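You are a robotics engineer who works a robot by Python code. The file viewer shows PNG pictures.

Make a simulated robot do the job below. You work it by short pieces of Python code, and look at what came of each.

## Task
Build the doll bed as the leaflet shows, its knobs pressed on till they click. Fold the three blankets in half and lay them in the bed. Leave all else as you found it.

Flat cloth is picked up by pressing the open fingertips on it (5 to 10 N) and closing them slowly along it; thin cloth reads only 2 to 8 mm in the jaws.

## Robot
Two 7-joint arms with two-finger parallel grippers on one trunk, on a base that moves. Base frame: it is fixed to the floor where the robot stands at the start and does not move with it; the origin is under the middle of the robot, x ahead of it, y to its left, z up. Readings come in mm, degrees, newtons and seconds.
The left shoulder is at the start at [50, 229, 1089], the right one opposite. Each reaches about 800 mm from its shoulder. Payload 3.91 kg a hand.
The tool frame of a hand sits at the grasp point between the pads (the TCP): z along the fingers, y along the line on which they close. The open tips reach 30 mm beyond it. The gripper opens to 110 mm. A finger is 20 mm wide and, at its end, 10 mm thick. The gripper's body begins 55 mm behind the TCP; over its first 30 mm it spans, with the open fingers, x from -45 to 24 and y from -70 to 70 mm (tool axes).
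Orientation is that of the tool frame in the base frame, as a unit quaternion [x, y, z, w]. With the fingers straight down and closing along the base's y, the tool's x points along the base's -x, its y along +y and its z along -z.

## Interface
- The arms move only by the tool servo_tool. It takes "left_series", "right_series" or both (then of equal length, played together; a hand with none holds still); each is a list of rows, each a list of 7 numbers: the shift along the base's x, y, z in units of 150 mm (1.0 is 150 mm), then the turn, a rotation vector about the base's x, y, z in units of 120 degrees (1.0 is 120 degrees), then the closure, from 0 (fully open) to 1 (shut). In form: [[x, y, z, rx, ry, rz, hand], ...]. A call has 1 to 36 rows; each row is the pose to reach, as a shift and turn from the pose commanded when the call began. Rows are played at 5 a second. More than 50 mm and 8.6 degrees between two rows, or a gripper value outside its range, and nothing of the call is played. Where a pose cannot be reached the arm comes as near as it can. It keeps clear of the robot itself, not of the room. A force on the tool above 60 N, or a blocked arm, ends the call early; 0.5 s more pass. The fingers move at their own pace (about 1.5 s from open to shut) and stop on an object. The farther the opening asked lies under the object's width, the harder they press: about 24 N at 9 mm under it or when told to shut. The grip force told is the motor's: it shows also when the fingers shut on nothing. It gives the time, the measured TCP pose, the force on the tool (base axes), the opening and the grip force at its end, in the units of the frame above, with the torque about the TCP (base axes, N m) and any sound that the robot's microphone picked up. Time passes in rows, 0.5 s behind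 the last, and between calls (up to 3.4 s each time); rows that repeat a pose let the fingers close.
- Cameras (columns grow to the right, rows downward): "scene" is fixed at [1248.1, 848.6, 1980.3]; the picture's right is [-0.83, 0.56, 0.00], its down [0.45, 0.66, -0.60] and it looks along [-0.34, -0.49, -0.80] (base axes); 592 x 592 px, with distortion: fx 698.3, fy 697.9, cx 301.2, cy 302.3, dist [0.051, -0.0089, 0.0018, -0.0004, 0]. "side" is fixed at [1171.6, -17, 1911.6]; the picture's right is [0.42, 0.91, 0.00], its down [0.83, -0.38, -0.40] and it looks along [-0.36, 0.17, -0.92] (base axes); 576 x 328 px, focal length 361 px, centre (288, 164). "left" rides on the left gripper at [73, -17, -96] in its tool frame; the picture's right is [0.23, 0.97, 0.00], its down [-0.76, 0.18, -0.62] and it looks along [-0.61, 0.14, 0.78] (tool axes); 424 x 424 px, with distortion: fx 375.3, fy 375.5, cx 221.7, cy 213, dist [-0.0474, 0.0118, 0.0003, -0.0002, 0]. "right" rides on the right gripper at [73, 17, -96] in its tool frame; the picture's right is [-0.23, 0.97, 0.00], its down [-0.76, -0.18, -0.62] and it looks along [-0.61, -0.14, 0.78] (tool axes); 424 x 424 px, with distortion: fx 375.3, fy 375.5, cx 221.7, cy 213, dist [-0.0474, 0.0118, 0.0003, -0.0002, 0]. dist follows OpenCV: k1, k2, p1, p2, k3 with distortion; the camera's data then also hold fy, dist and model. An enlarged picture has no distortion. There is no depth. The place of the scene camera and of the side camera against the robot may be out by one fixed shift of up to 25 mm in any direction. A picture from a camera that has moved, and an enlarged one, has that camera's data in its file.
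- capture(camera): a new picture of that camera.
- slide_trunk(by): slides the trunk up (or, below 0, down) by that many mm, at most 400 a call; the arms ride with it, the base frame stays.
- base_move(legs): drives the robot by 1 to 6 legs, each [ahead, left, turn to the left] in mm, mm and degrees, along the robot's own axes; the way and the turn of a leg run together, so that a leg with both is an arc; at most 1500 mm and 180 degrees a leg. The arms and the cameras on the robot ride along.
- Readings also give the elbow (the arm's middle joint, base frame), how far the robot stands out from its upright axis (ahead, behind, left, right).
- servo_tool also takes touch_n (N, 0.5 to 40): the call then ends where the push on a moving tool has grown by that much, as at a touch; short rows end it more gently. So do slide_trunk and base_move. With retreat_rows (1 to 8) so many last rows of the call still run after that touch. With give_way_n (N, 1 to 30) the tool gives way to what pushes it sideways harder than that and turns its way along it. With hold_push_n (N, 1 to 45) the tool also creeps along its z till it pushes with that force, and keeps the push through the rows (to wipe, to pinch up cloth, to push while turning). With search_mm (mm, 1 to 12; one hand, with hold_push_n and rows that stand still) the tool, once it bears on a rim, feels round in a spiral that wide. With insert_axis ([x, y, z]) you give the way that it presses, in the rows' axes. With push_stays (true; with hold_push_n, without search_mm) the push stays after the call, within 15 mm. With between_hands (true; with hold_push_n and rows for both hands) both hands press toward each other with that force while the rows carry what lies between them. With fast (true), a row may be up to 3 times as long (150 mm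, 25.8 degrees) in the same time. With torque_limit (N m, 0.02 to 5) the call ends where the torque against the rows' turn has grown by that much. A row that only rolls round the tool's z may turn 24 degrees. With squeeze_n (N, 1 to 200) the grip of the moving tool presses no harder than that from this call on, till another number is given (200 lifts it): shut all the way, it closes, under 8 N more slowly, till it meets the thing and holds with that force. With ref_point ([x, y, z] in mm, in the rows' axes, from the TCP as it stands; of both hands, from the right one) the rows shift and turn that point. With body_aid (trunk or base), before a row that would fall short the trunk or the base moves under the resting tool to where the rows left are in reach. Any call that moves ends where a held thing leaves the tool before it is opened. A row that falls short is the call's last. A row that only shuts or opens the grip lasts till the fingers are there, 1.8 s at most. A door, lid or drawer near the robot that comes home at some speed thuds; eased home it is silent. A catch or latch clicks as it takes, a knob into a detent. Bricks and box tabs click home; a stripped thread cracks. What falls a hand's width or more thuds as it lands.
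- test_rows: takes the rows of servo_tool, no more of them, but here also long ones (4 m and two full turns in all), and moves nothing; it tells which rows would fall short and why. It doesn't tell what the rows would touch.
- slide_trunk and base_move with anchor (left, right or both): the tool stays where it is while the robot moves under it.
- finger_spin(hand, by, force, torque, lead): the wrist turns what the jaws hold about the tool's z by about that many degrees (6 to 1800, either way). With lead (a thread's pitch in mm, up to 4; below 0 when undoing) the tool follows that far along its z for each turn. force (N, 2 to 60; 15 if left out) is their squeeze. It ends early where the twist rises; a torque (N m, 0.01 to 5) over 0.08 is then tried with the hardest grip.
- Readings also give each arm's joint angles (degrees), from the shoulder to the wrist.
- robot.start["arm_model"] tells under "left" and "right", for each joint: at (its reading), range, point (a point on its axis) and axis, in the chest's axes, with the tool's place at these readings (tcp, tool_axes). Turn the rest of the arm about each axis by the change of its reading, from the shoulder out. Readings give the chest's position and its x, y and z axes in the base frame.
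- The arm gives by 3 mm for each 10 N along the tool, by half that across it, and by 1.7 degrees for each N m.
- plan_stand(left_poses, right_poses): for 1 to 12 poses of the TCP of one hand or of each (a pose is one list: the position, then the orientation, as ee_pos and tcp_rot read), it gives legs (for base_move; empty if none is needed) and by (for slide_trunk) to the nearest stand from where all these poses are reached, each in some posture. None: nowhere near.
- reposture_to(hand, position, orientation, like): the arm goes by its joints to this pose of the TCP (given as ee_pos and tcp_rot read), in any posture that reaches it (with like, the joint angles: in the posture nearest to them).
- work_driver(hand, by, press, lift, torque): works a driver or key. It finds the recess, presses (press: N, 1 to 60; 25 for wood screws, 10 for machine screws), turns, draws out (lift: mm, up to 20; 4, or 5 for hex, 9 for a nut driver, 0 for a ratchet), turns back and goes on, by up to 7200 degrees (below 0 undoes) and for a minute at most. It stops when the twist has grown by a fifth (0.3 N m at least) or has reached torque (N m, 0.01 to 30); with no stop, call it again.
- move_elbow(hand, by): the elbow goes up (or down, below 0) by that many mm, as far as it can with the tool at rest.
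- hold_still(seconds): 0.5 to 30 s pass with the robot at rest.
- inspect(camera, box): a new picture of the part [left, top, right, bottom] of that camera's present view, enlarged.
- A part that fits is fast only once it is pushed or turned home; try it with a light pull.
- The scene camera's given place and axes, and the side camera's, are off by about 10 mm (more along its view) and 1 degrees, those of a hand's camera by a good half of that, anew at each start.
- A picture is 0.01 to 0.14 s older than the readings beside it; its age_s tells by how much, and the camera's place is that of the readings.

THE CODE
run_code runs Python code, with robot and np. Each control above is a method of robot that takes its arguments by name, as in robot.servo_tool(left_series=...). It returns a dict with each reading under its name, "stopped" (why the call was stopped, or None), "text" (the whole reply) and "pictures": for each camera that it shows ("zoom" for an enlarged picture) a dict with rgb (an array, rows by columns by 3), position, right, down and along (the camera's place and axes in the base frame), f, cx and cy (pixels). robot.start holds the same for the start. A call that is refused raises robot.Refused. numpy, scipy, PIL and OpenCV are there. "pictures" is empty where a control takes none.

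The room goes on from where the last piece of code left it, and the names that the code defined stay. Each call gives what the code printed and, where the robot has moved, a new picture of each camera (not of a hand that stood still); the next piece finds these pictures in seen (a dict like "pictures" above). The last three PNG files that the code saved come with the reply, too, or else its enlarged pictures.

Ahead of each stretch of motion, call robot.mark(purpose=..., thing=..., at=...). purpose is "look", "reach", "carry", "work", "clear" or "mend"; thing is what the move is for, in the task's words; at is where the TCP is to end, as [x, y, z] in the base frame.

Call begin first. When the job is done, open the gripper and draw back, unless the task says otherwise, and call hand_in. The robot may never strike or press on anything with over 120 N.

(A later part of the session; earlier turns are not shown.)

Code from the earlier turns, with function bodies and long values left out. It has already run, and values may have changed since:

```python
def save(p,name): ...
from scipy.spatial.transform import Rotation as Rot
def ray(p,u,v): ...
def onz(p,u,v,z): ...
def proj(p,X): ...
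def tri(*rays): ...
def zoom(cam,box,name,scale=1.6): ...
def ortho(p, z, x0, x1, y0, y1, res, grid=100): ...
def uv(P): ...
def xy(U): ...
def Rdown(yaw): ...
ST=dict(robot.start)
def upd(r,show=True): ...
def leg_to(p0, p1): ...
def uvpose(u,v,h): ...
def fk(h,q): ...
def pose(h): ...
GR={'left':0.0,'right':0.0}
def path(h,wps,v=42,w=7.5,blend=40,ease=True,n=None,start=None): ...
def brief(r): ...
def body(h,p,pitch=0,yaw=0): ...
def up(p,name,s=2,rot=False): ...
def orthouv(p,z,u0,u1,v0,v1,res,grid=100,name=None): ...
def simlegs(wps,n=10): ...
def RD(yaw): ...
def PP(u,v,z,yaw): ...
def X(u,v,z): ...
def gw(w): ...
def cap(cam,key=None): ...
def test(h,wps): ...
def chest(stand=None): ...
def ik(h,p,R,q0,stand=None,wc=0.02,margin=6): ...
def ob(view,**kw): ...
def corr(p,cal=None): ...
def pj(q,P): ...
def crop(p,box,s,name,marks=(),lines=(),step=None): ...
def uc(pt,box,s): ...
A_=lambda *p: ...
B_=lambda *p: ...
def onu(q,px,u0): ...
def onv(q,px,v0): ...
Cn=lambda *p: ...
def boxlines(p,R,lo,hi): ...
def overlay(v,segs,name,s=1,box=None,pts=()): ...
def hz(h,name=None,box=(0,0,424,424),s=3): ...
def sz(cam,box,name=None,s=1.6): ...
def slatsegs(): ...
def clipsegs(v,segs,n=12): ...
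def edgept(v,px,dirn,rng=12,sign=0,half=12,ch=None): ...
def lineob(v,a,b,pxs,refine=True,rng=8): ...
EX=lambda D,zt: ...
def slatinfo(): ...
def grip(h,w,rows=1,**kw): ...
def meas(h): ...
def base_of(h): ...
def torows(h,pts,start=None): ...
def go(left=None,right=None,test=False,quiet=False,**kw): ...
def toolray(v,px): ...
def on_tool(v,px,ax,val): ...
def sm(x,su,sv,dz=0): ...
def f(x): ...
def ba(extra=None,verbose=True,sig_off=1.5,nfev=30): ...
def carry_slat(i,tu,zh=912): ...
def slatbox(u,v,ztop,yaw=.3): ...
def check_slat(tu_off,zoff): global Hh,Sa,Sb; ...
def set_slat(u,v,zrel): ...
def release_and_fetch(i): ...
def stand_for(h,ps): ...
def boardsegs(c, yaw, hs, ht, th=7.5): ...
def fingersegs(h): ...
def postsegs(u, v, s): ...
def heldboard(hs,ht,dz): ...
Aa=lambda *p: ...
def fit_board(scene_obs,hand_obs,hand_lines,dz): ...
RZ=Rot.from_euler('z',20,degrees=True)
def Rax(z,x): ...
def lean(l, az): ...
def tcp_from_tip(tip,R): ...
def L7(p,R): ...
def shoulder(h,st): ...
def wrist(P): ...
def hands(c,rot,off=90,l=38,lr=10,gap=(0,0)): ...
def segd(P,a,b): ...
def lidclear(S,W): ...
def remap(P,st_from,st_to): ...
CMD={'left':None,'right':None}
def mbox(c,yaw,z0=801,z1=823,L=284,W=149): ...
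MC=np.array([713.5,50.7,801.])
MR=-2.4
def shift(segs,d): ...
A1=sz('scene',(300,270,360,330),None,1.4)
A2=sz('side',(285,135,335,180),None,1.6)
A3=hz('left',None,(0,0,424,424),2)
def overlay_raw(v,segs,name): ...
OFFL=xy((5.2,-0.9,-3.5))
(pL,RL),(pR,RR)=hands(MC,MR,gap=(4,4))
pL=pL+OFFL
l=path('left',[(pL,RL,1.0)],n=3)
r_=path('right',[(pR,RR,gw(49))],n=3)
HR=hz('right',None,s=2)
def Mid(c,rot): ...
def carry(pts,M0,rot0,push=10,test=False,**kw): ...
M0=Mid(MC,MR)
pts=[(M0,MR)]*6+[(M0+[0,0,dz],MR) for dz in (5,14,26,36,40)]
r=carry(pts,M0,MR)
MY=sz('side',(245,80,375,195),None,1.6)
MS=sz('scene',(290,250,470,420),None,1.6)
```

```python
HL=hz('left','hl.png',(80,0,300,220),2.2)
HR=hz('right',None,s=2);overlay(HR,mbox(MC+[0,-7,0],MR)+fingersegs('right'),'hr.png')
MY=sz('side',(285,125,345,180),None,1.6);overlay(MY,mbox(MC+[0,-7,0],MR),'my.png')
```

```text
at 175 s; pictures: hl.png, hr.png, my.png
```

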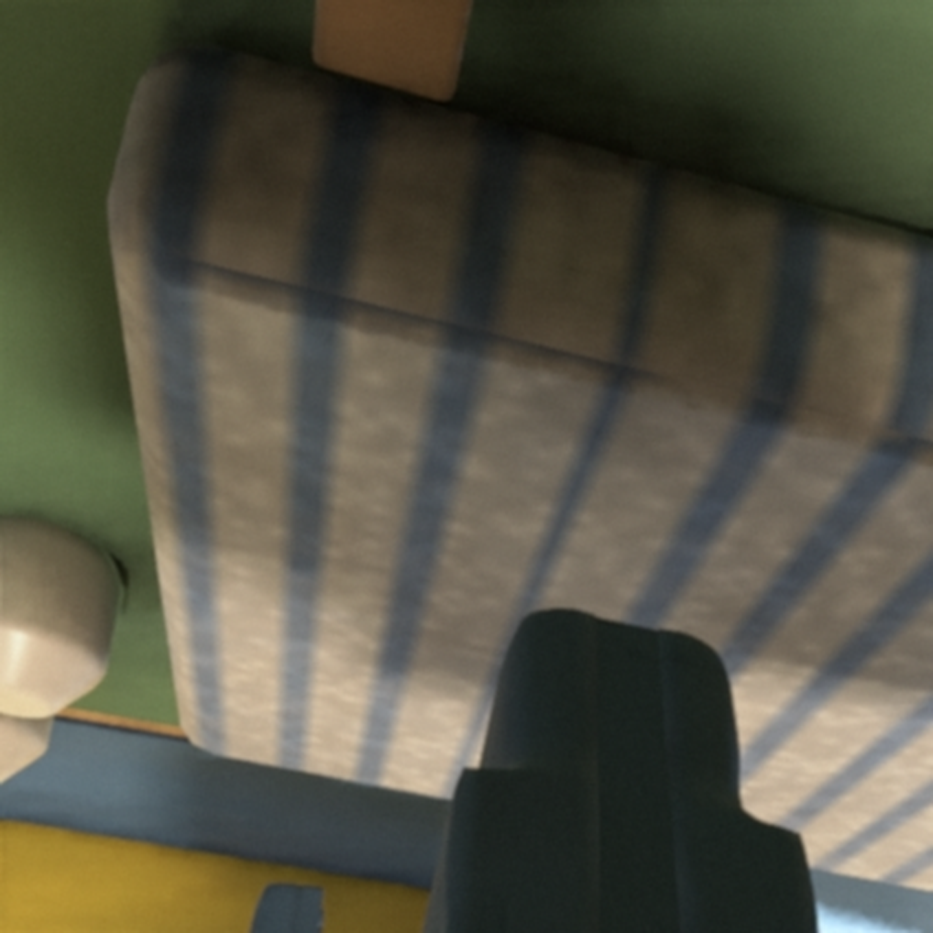

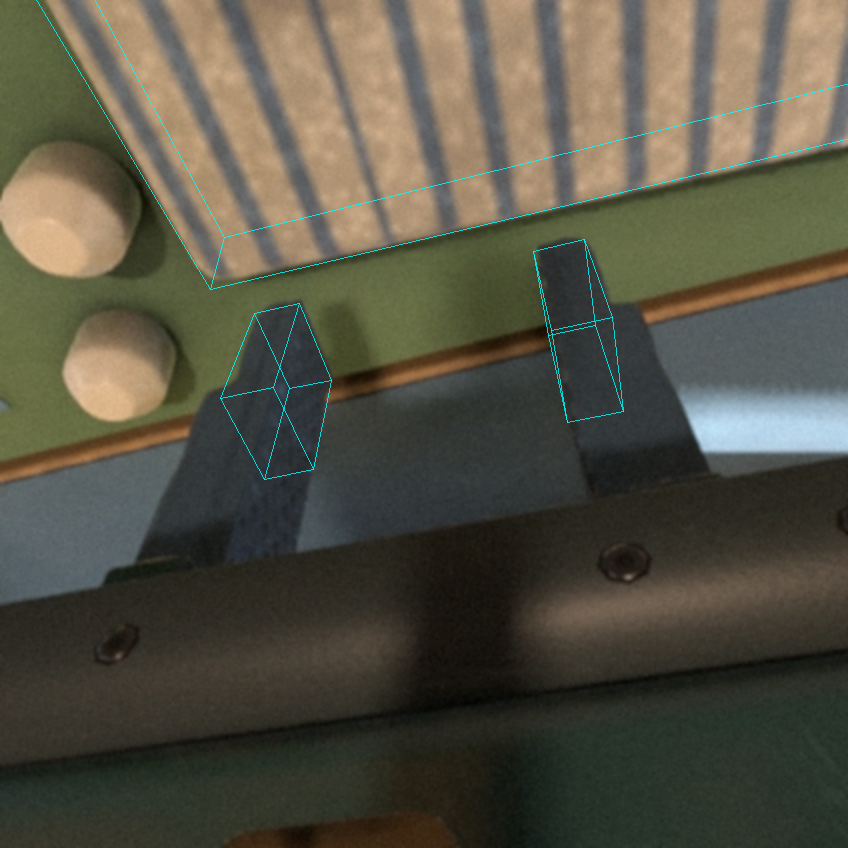

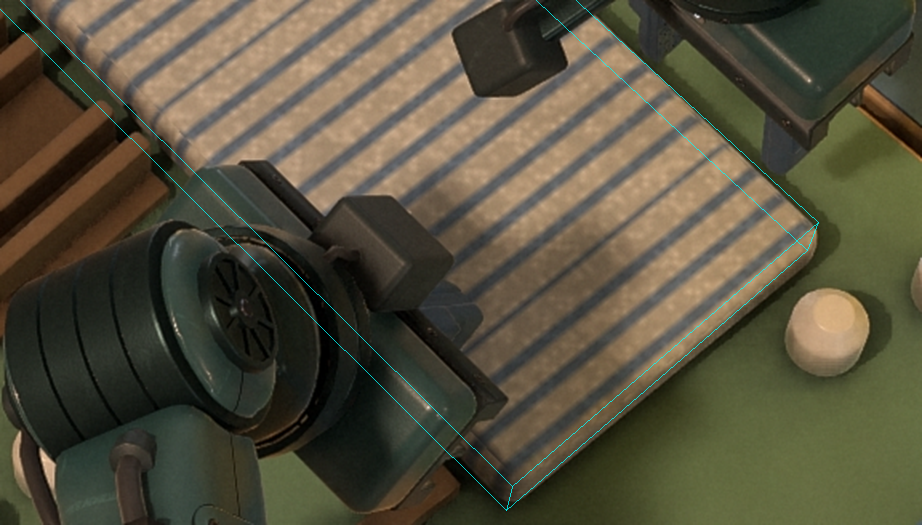

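```python
M2=sz('side',(255,80,375,185),None,1.6);S2=sz('scene',(330,255,480,420),None,1.6)
MC=np.array([713.5,47.0,801.]);MR=-4.0
overlay(M2,mbox(MC,MR),'my.png');overlay(S2,mbox(MC,MR),'ms.png');overlay(HR,mbox(MC,MR),'hr.png')
```

```text
at 175 s; pictures: my.png, ms.png, hr.png
```

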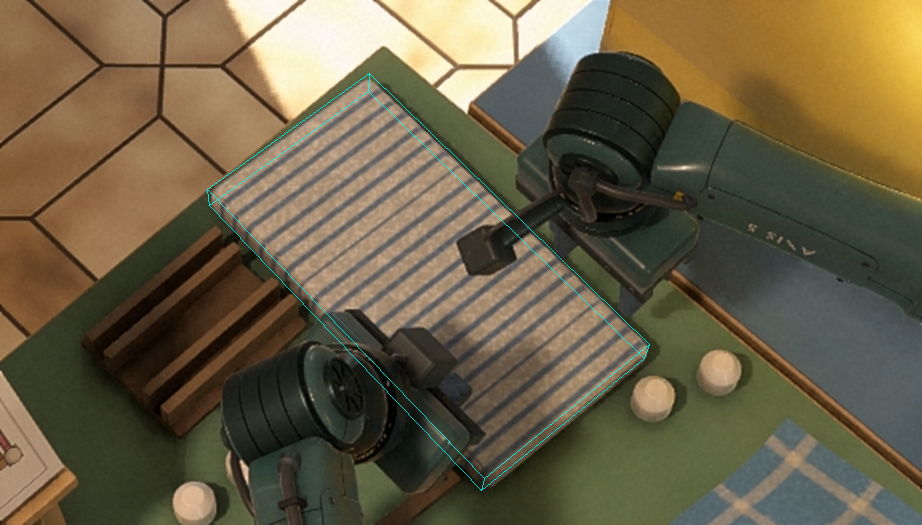

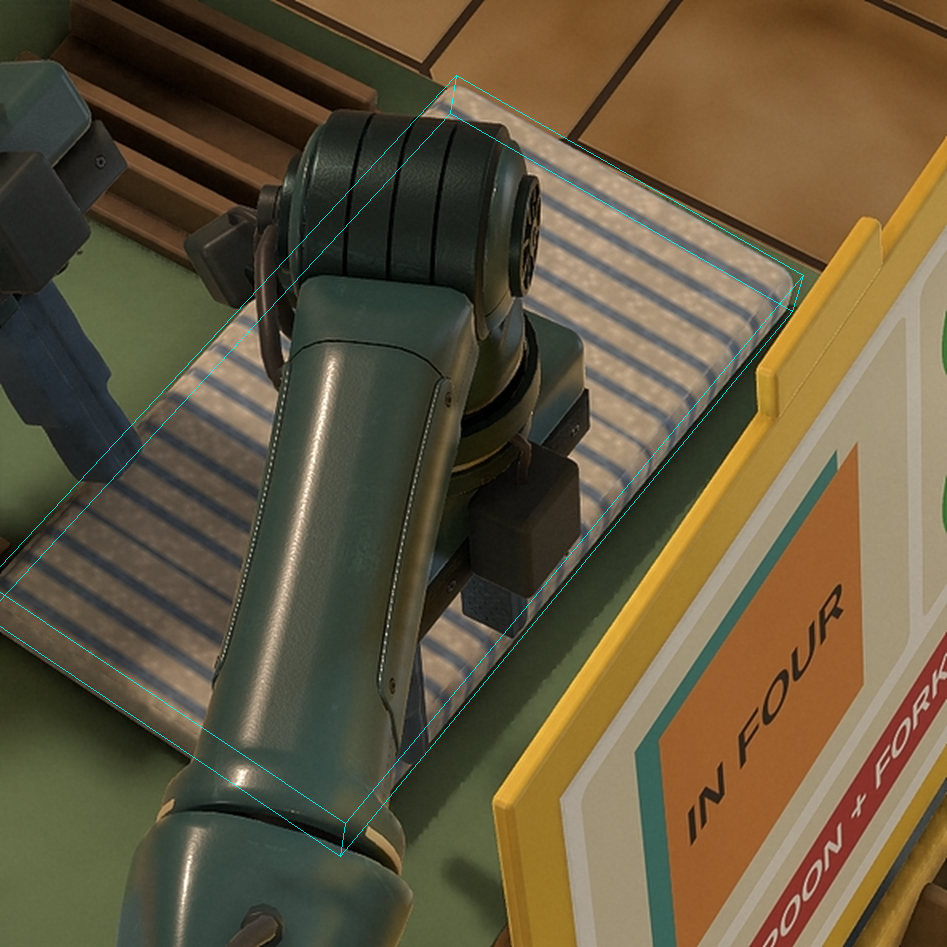

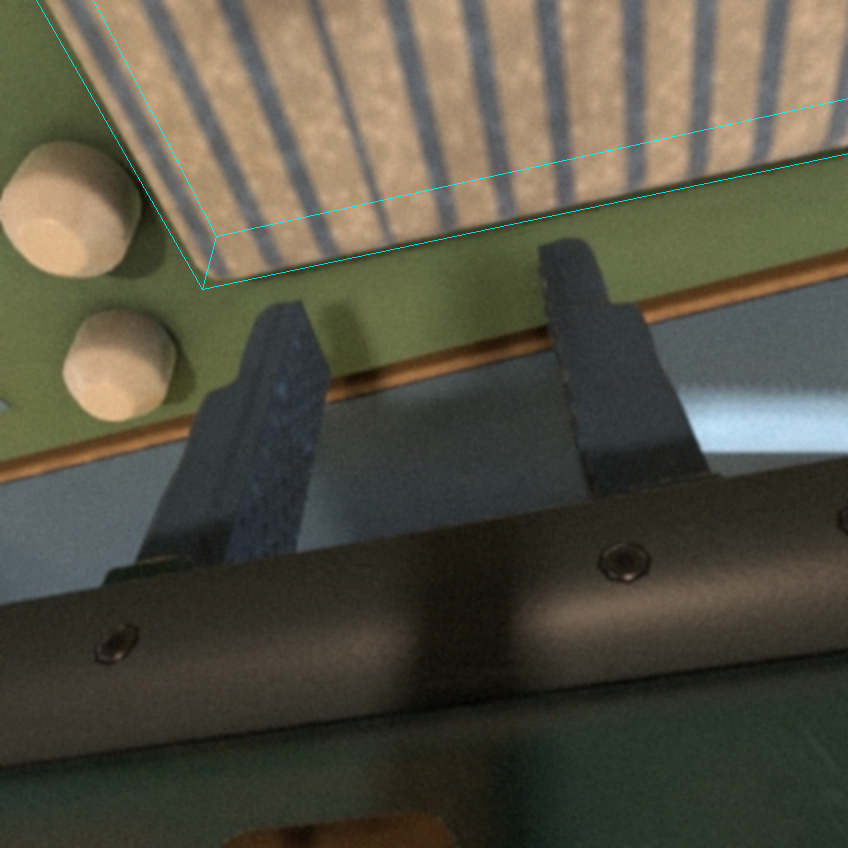

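```python
MC=np.array([713.3,45.5,801.]);MR=-3.2
def hands(c,rot,off=90,l=38,lr=2,gap=(0,0),zl=8.4,zr=3.5):
    Rm=Rot.from_euler('z',rot,degrees=True);Rw=RZ*Rm*RZ.inv()
    Rr=Rax(lean(lr,-90),[0,-1,0]);Rl=Rax(lean(l,-90),[0,-1,0])
    tr=np.array(c)+Rm.apply([off,74.5+10+15*np.sin(np.radians(max(lr,0)))+gap[1],zr]);tl=np.array(c)+Rm.apply([off,-74.5-7.9-gap[0],zl])
    return (tcp_from_tip(tl,Rw*Rl),Rw*Rl),(tcp_from_tip(tr,Rw*Rr),Rw*Rr)
way=[((713.3,45.5,801),-3.2,0),((720,38,845),0,0),((745,0,910),12,0),((790,-60,965),40,0),((822,-95,975),66,0),((832,-498.5,975),90,1),((832,-498.5,881),90,1)]
SPs=[(1419.1,-160.5,-184.1,1071),(1422,-330,-160,1071)]
for lr in (10,4,0):
    ql,qr=np.array(ST['left_joint angles']),np.array(ST['right_joint angles']);print('lr',lr)
    for c,rt,k in way:
        (a,Ra),(b,Rb)=hands(c,rt,lr=lr)
        ql,e1,el=ik('left',a,Ra,ql,stand=SPs[k]);qr,e2,er=ik('right',b,Rb,qr,stand=SPs[k])
        print(c,rt,'L',np.round(ql),round(e1,1),'R',np.round(qr),round(e2,1),er)
```

```text
lr 10
(713.3, 45.5, 801) -3.2 L [ 81.  -5. -87.  23. 119. -67. -71.] 0.0 R [  91.   18. -108.   43.  -86.   83.  -66.] 0.0 [1091.   169.9 1072.1]
(720, 38, 845) 0 L [ 85.   5. -90.  43. 118. -62. -56.] 0.0 R [  98.   19. -114.   47.  -79.   84.  -68.] 0.0 [1094.7  174.2 1106.7]
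(745, 0, 910) 12 L [ 95.  18. -94.  74. 110. -53. -24.] 0.0 R [ 107.   19. -115.   52.  -75.   87.  -77.] 0.0 [1102.9  174.5 1148. ]
(790, -60, 965) 40 L [109.  22. -99. 100.  84. -54.  39.] 0.0 R [ 112.   14. -115.   49.  -72.   88. -104.] 0.0 [1104.5  151.8 1175.9]
(822, -95, 975) 66 L [111.  10. -96. 101.  73. -73.  76.] 0.0 R [ 110.    7. -113.   39.  -69.   86. -132.] 0.0 [1094.   113.4 1169.3]
(832, -498.5, 975) 90 L [106.   7. -92.  95.  70. -76.  73.] 0.0 R [ 109.    7. -113.   33.  -69.   87. -137.] 0.0 [1012.  -216.4 1162. ]
(832, -498.5, 881) 90 L [ 91.   7. -93.  98.  54. -76.  76.] 0.0 R [ 100.   11. -110.   42.  -77.   79. -131.] 0.0 [ 996.7 -197.6 1117.7]
lr 4
(713.3, 45.5, 801) -3.2 L [ 81.  -5. -87.  23. 119. -67. -71.] 0.0 R [  91.   20. -105.   43.  -82.   82.  -68.] 0.0 [1095.4  182.3 1069.7]
(720, 38, 845) 0 L [ 85.   5. -90.  43. 118. -62. -56.] 0.0 R [  98.   21. -113.   46.  -74.   83.  -71.] 0.0 [1098.3  184.3 1106.1]
(745, 0, 910) 12 L [ 95.  18. -94.  74. 110. -53. -24.] 0.0 R [ 106.   20. -114.   49.  -70.   87.  -80.] 0.0 [1104.2  179.9 1145.5]
(790, -60, 965) 40 L [109.  22. -99. 100.  84. -54.  39.] 0.0 R [ 110.   13. -115.   42.  -66.   90. -109.] 0.0 [1099.7  142.8 1169.3]
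(822, -95, 975) 66 L [111.  10. -96. 101.  73. -73.  76.] 0.0 R [ 106.    0. -113.   21.  -65.   94. -141.] 0.0 [1085.4   75.3 1150.5]
(832, -498.5, 975) 90 L [106.   7. -92.  95.  70. -76.  73.] 0.0 R [ 103.   -4. -113.    8.  -67.   97. -149.] 3.5 [1026.6 -271.2 1135.3]
(832, -498.5, 881) 90 L [ 91.   7. -93.  98.  54. -76.  76.] 0.0 R [  98.    5. -112.   26.  -70.   85. -140.] 0.0 [1004.6 -231.1 1107. ]
lr 0
(713.3, 45.5, 801) -3.2 L [ 81.  -5. -87.  23. 119. -67. -71.] 0.0 R [ 88.  22. -98.  43. -85.  83. -70.] 0.0 [1099.1  190.9 1059. ]
(720, 38, 845) 0 L [ 85.   5. -90.  43. 118. -62. -56.] 0.0 R [  98.   22. -112.   46.  -71.   82.  -73.] 0.0 [1100.6  190.3 1104.8]
(745, 0, 910) 12 L [ 95.  18. -94.  74. 110. -53. -24.] 0.0 R [ 106.   20. -114.   48.  -67.   87.  -83.] 0.0 [1104.7  182.8 1143.1]
(790, -60, 965) 40 L [109.  22. -99. 100.  84. -54.  39.] 0.0 R [ 109.   11. -115.   36.  -62.   93. -113.] 0.0 [1095.5  134.1 1162.7]
(822, -95, 975) 66 L [111.  10. -96. 101.  73. -73.  76.] 0.0 R [ 103.   -5. -103.    8.  -74.  100. -147.] 7.0 [1082.7   46.6 1135.2]
(832, -498.5, 975) 90 L [106.   7. -92.  95.  70. -76.  73.] 0.0 R [ 103.   -3. -103.    8.  -75.   99. -150.] 14.2 [1025.1 -268.6 1134.5]
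(832, -498.5, 881) 90 L [ 91.   7. -93.  98.  54. -76.  76.] 0.0 R [  94.   -3. -106.    8.  -74.   92. -150.] 3.8 [1019.6 -271.2 1088. ]
at 175 s; pictures: none, as the robot has not moved
```

```python
LR=8
(pL,RL),(pR,RR)=hands(MC,MR,gap=(3,3),lr=LR,zr=4.5);pL=pL+OFFL
print(uv(pL),uv(pR))
robot.mark(purpose='mend',thing='mattress',at=[float(x) for x in pR])
l=path('left',[(pL+xy((0,-3,26)),RL,1.0),(pL,RL,1.0)],n=5,blend=10);r_=path('right',[(pR+xy((0,3,28)),RR,None),(pR,RR,None)],n=5,blend=10)
go(left=l,right=r_,touch_n=8)
p_l0,p_r0=pose('left')[0],pose('right')[0]
M0=Mid(MC,MR)
if not ST['stopped']:
    r=carry([(M0,MR)]*7,M0,MR,push=7)
    print('moved',uv(pose('left')[0]-p_l0),uv(pose('right')[0]-p_r0))
MY=sz('side',(285,105,365,180),None,1.6)
MS=sz('scene',(290,270,450,400),None,1.6)
for V,nm in((MY,'my.png'),(MS,'ms.png')): overlay(V,mbox(MC,MR)+shift(fingersegs('left'),-OFFL)+fingersegs('right'),nm)
HR=hz('right',None,s=2);overlay(HR,mbox(MC,MR)+fingersegs('right'),'hr.png')
```

```text
[802.6 -64.1 829.5] [807.9 125.8 835.2]
t=177.4 stopped=None
 left uv[803.  -63.5 829.5] zax[0.032, 0.612, -0.79] yax[-0.998, 0.057, 0.003] F[ 0.7 -0.4 -0.2] T[-0.03, 0.11, 0.07] w0.0 gf18.0 q[ 78  -2 -80  28 110 -67 -68] elb[1054.2 -331.5 1012.1]
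 right uv[808.  126.4 835.3] zax[0.014, 0.145, -0.989] yax[-0.999, 0.052, -0.006] F[ 0.1 -0.   0.5] T[-0.02, 0.0, 0.01] w49.0 gf0.0 q[  80   18  -74   42 -114   94  -69] elb[1096.5  173.3 1022.9]
 base uv[1419.1 -160.5] hd -184.1 chest z 1071
 left joints allow a turn about the tool's z of: [100.0, -240.0] | right joints allow a turn about the tool's z of: [250.0, -100.0] | stops so far: 1
t=179.3 stopped=None
 left uv[801.6 -57.8 829.9] zax[0.032, 0.61, -0.792] yax[-0.998, 0.057, 0.004] F[ 0.4 -3.9 -0.2] T[-0.04, 0.09, 0.06] w0.0 gf17.5 q[ 79  -4 -80  25 110 -68 -69] elb[1056.2 -320.6 1013.9]
 right uv[807.6 119.9 835.3] zax[0.016, 0.147, -0.989] yax[-0.998, 0.058, -0.007] F[ 0.3  2.9 -0.2] T[0.05, 0.02, 0.0] w49.0 gf0.3 q[  80   18  -74   42 -114   95  -68] elb[1095.1  169.6 1023.2]
 base uv[1419.1 -160.5] hd -184.1 chest z 1071
 left joints allow a turn about the tool's z of: [100.0, -240.0] | right joints allow a turn about the tool's z of: [250.0, -100.0] | stops so far: 1
moved [-1.5  5.6  0.4] [-0.3 -6.5  0. ]
at 179 s; pictures: scene, right, left, side, my.png, ms.png, hr.png
```

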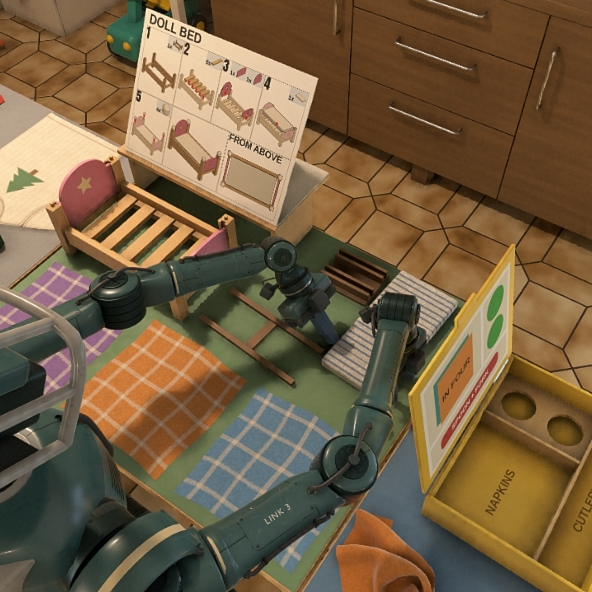

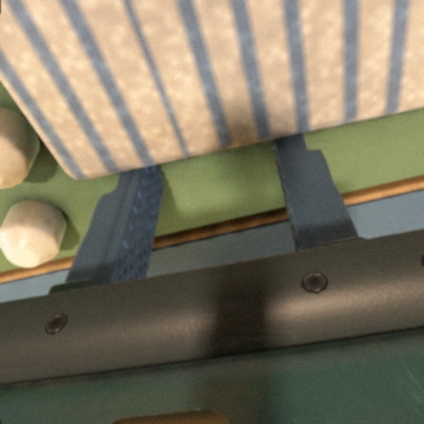

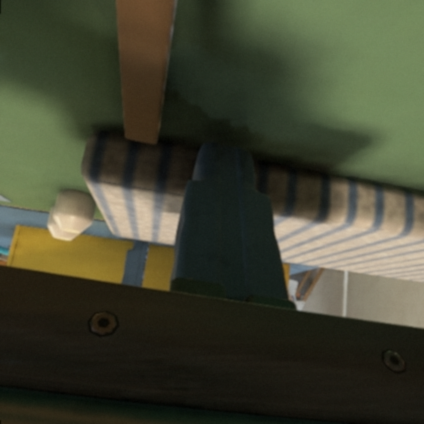

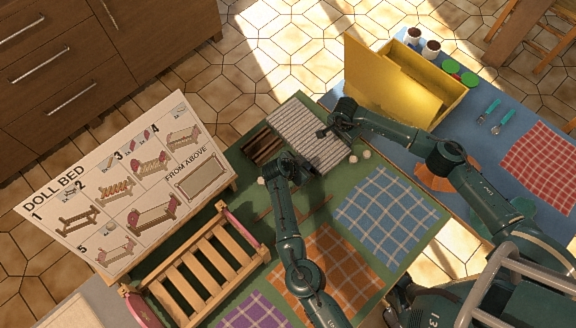

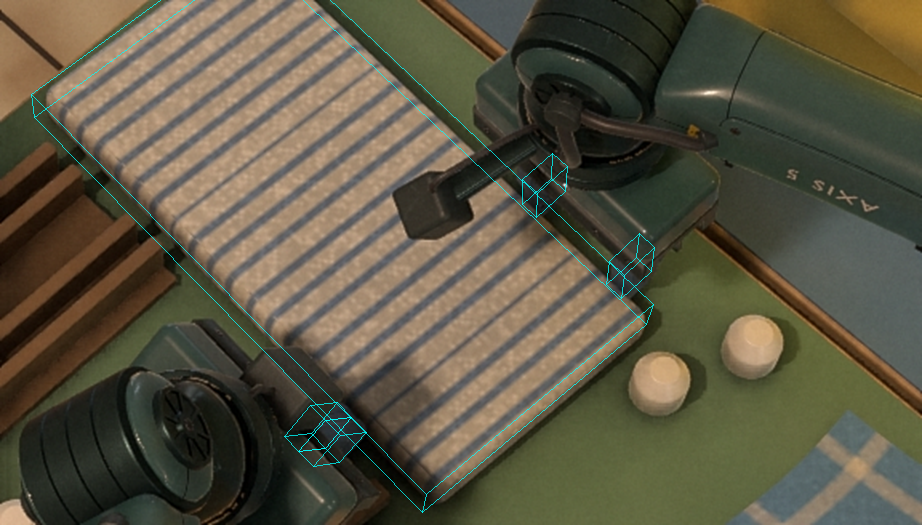

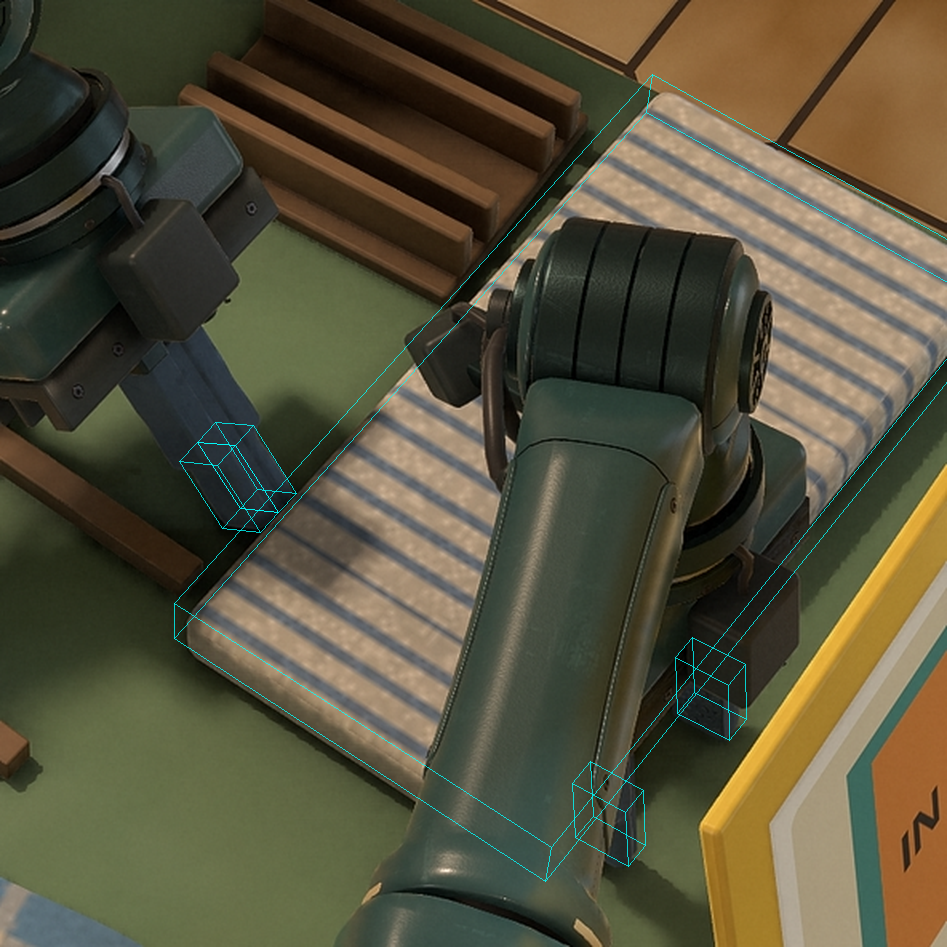

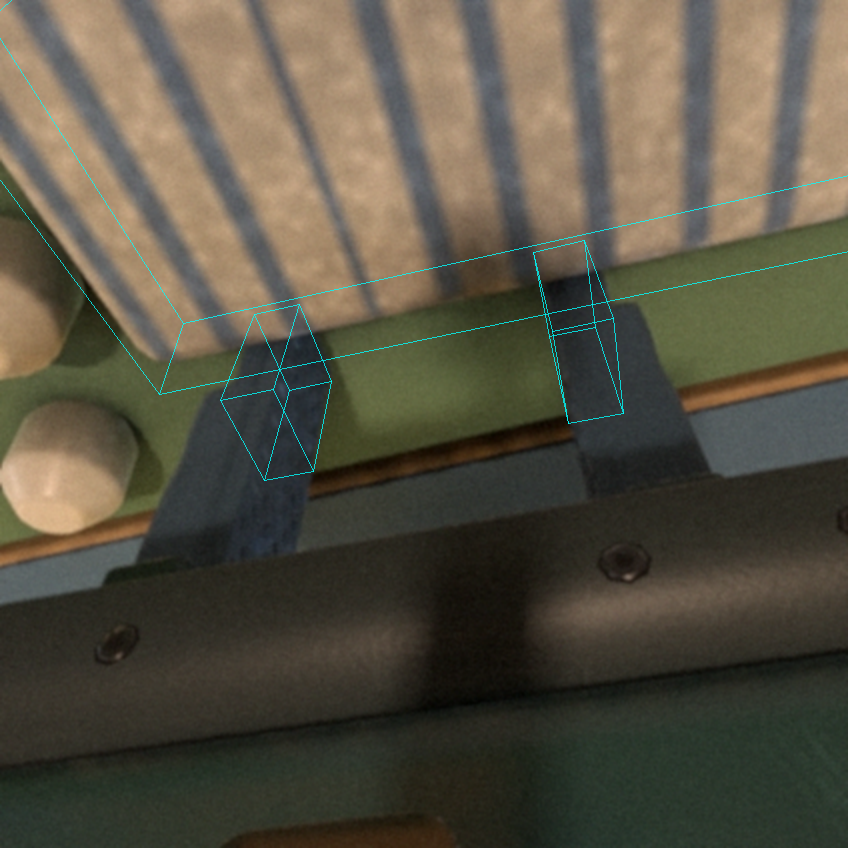

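```python
robot.mark(purpose='work',thing='mattress',at=[float(x) for x in pose('right')[0]])
M0=Mid(MC,MR)
r=carry([(M0,MR)]*12,M0,MR,push=10)
print('moved',uv(pose('left')[0]-p_l0),uv(pose('right')[0]-p_r0))
MY=sz('side',(285,105,365,180),None,1.6)
MS=sz('scene',(290,270,450,400),None,1.6)
for V,nm in((MY,'my.png'),(MS,'ms.png')): overlay(V,mbox(MC,MR)+shift(fingersegs('left'),-OFFL)+fingersegs('right'),nm)
HR=hz('right',None,s=2);overlay(HR,mbox(MC,MR)+fingersegs('right'),'hr.png')
```

```text
t=182.2 stopped=None
 left uv[801.4 -46.6 829.9] zax[0.032, 0.606, -0.795] yax[-0.998, 0.056, 0.003] F[-0.1 -5.4 -0.1] T[-0.13, 0.05, 0.06] w0.0 gf17.0 q[ 79  -8 -79  19 110 -68 -71] elb[1060.6 -299.7 1018. ]
 right uv[807.2 108.8 834.7] zax[0.014, 0.15, -0.989] yax[-0.998, 0.058, -0.005] F[0.7 5.1 0.4] T[0.06, 0.05, 0.0] w49.0 gf0.0 q[  80   16  -74   42 -114   95  -68] elb[1094.   163.8 1022. ]
 base uv[1419.1 -160.5] hd -184.1 chest z 1071
 left joints allow a turn about the tool's z of: [100.0, -240.0] | right joints allow a turn about the tool's z of: [250.0, -100.0] | stops so far: 1
moved [-1.6 16.9  0.4] [ -0.8 -17.6  -0.6]
at 182 s; pictures: scene, right, left, side, my.png, ms.png, hr.png
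```

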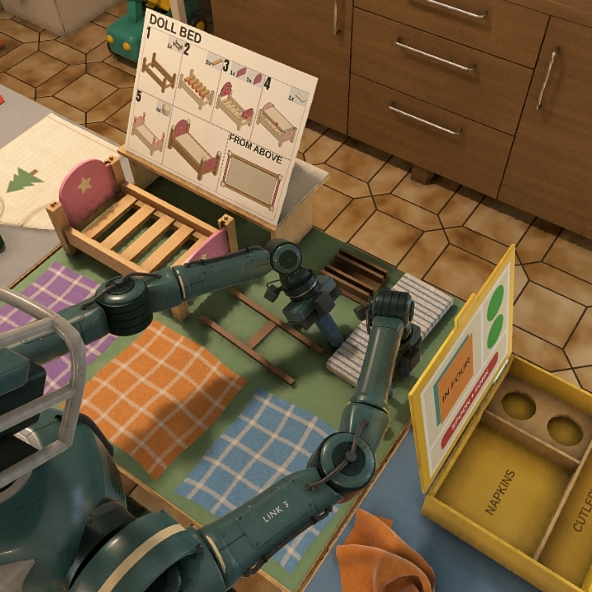

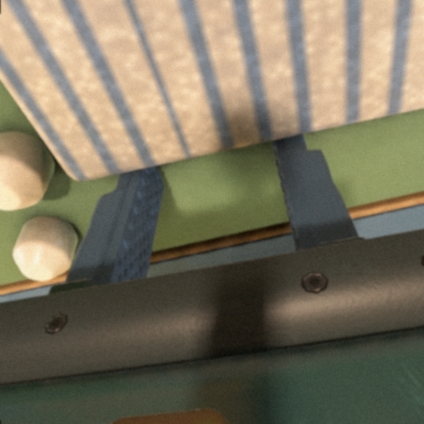

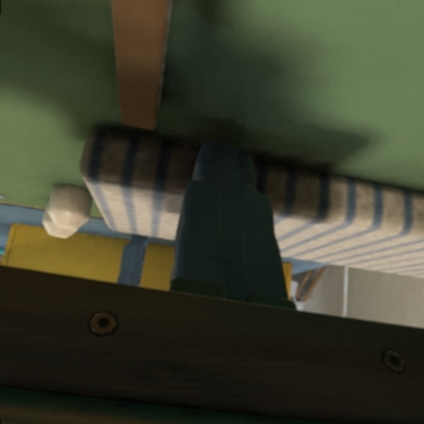

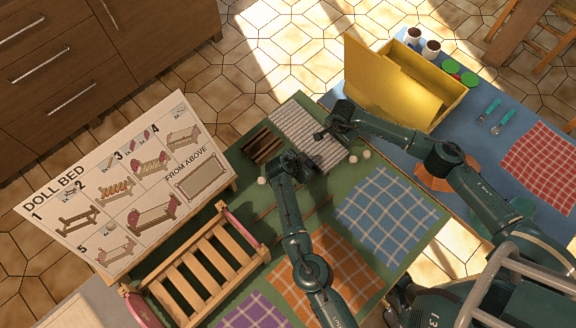

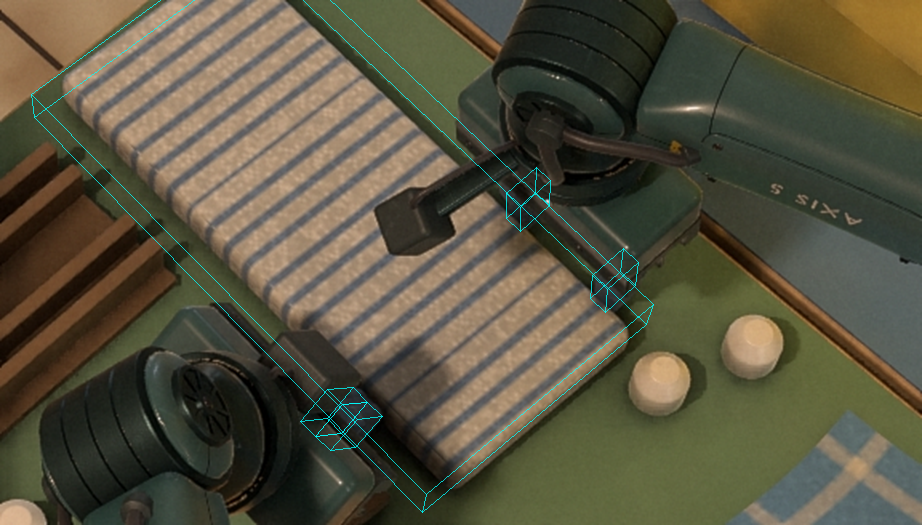

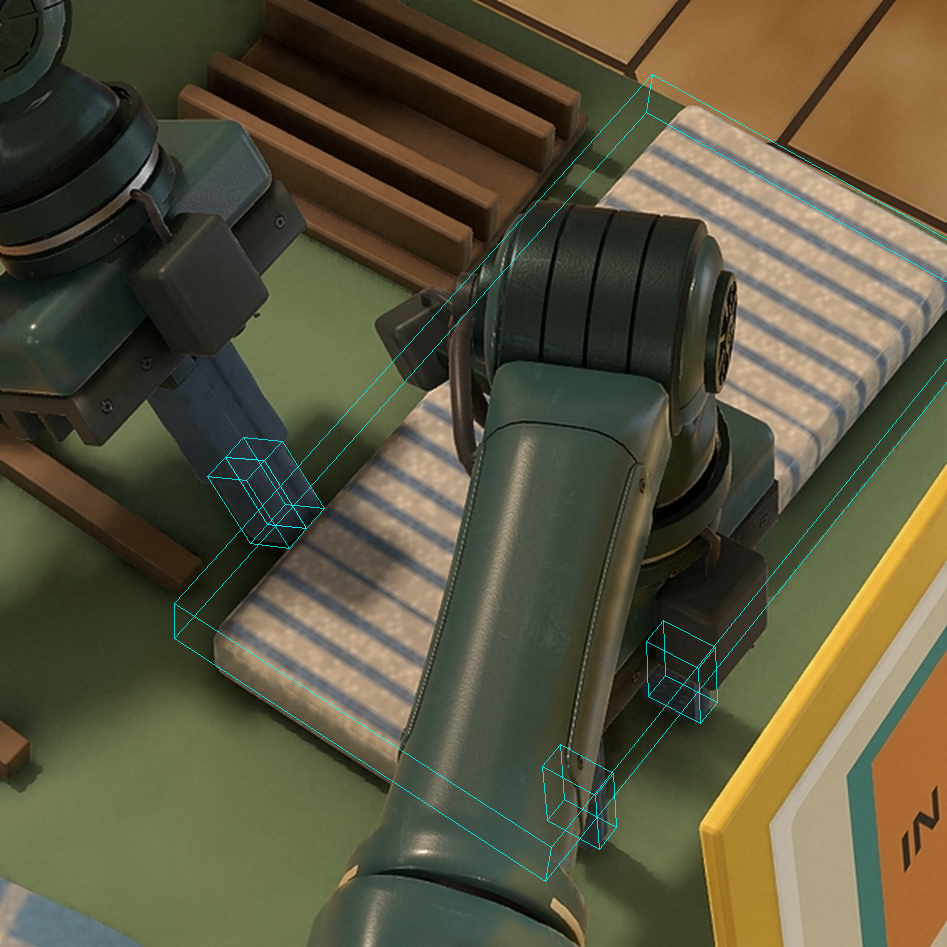

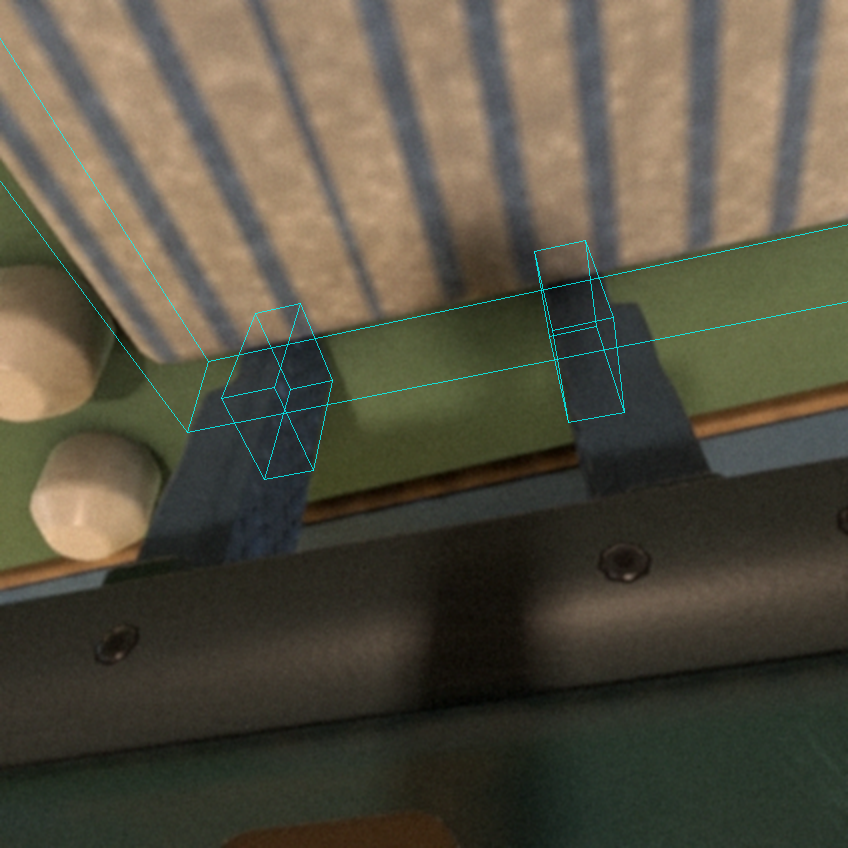

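```python
def carry2(pts,M0,rot0,dw=None,test=False,quiet=False,**kw):
    # rigid two-hand move about the point M0; dw: change of hand distance (list)
    out={}
    ax=pose('right')[0]-pose('left')[0];ax[2]=0;ax/=np.linalg.norm(ax)
    for h,sg in(('left',-1),('right',1)):
        p0,R0=base_of(h);L=[]
        for i,(M,rt) in enumerate(pts):
            Rz_=Rot.from_euler('z',rt-rot0,degrees=True);d=0 if dw is None else dw[i]
            L.append((np.array(M)+Rz_.apply(p0-M0+ax*sg*d/2),Rz_*R0,GR[h]))
        out[h]=L
    r=go(left=out['left'],right=out['right'],test=test,quiet=quiet,**kw)
    if not test: CMD['left']=CMD['right']=None
    return r
robot.mark(purpose='carry',thing='mattress',at=[float(x) for x in hands((832,-498.5,881),90,lr=LR)[1][0]])
r=carry2([(M0+[0,0,dz],MR) for dz in (1,4,8,12,15)],M0,MR,dw=[-1,-2,-3,-4,-4])
MY=sz('side',(245,80,375,195),None,1.6)
MS=sz('scene',(290,250,470,420),None,1.6)
def mb(c,rt,W=115): return mbox(c,rt,c[2],c[2]+22,L=288,W=W)
for V,nm in((MY,'my.png'),(MS,'ms.png')): overlay(V,mb(MC+[0,0,15],MR)+shift(fingersegs('left'),-OFFL)+fingersegs('right'),nm)
```

```text
t=183.6 stopped=None
 left uv[802.5 -44.8 846.4] zax[0.032, 0.608, -0.793] yax[-0.998, 0.056, 0.002] F[ 0.4 -6.1  1.3] T[-0.09, 0.0, -0.03] w0.0 gf17.4 q[ 80  -7 -79  22 109 -69 -68] elb[1057.1 -305.9 1024.1]
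 right uv[808.  106.9 848.8] zax[0.013, 0.147, -0.989] yax[-0.998, 0.059, -0.004] F[-0.1  5.5  0.5] T[0.05, 0.02, -0.15] w49.0 gf0.0 q[  81   17  -74   42 -114   96  -67] elb[1093.   164.1 1028.9]
 base uv[1419.1 -160.5] hd -184.1 chest z 1071
 left joints allow a turn about the tool's z of: [100.0, -240.0] | right joints allow a turn about the tool's z of: [250.0, -100.0] | stops so far: 1
at 184 s; pictures: scene, right, left, side, my.png, ms.png
```

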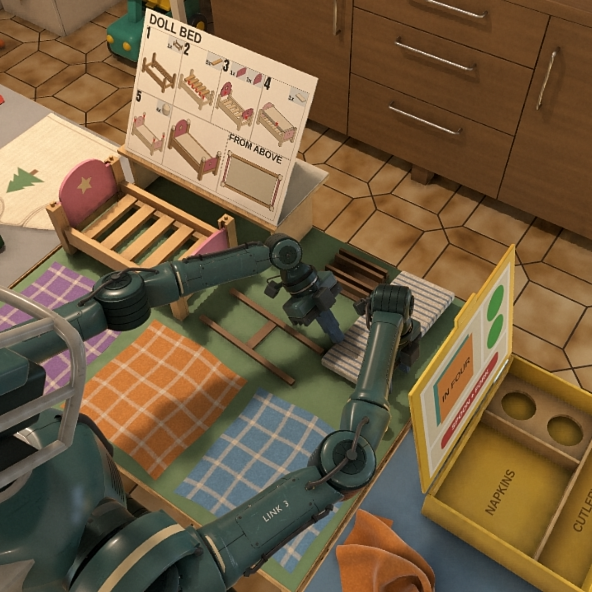

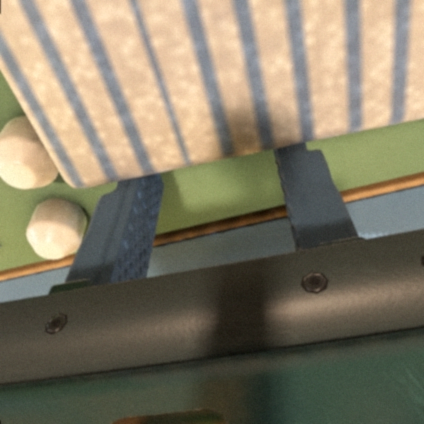

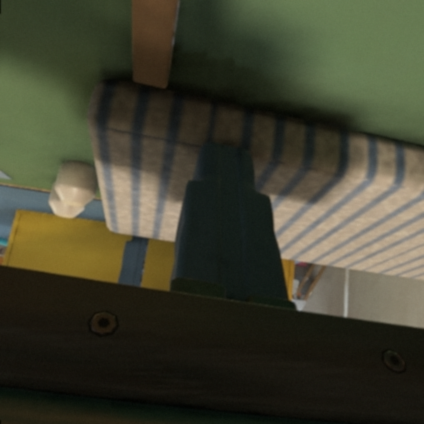

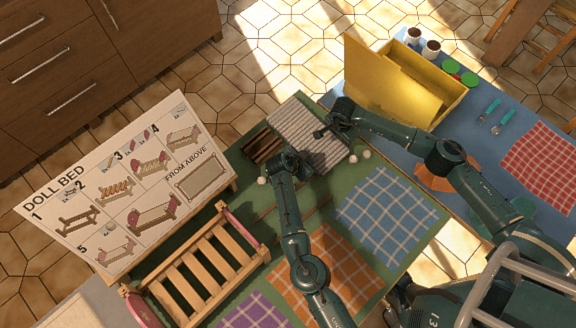

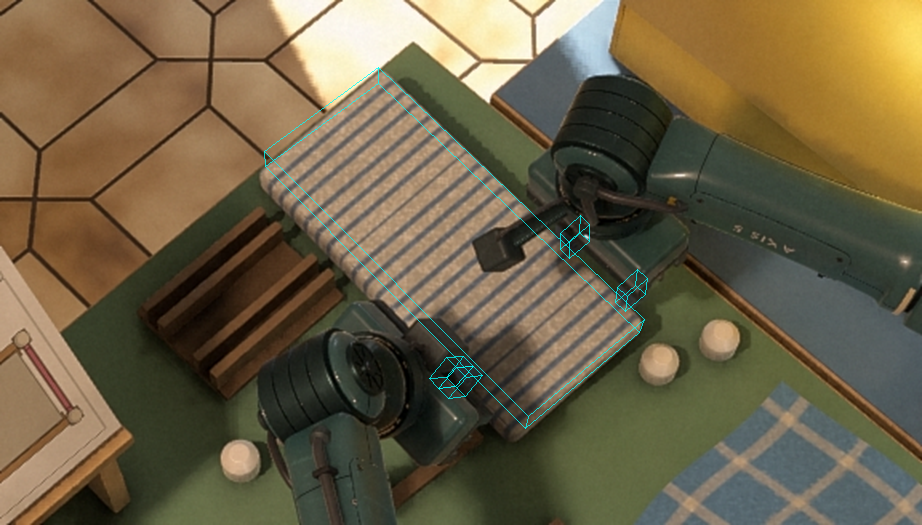

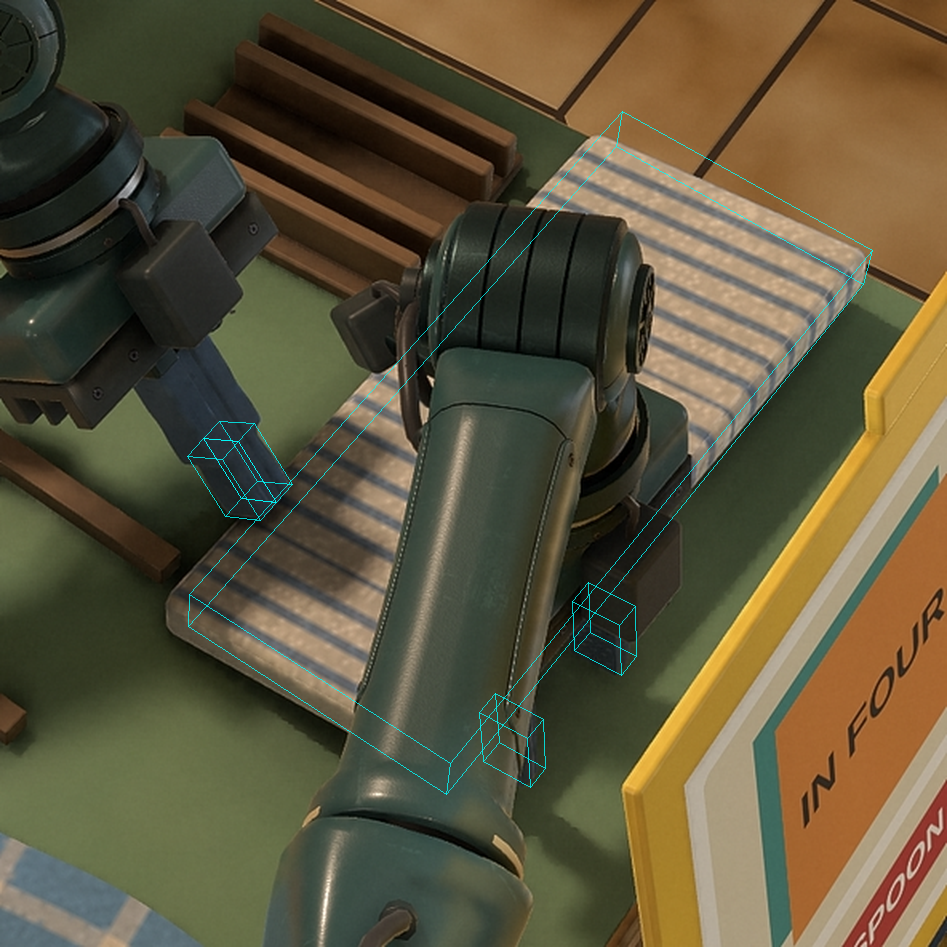

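```python
S3=sz('scene',(305,315,375,395),'s3.png',1.5)
Y3=sz('side',(290,140,345,180),'y3.png',1.6)
HL=hz('left','hl.png',(70,30,330,290),2.2)
for nm,ps,py in [('far -v top',(592,138),(264,170)),('far +v top',(866,258),(381,73)),('near -v bot',(168,630),(514,442))]:
    P,e=tri(ray(corr(MS),*ps),ray(corr(MY),*py));print(nm,uv(P),e)
```

```text
far -v top [573.5 -11.1 825.3] [1.4, 1.4]
far +v top [576.1 110.1 835.7] [0.4, 0.4]
near -v bot [853.1 -29.3 804.2] [0.3, 0.3]
at 184 s; pictures: s3.png, y3.png, hl.png
```

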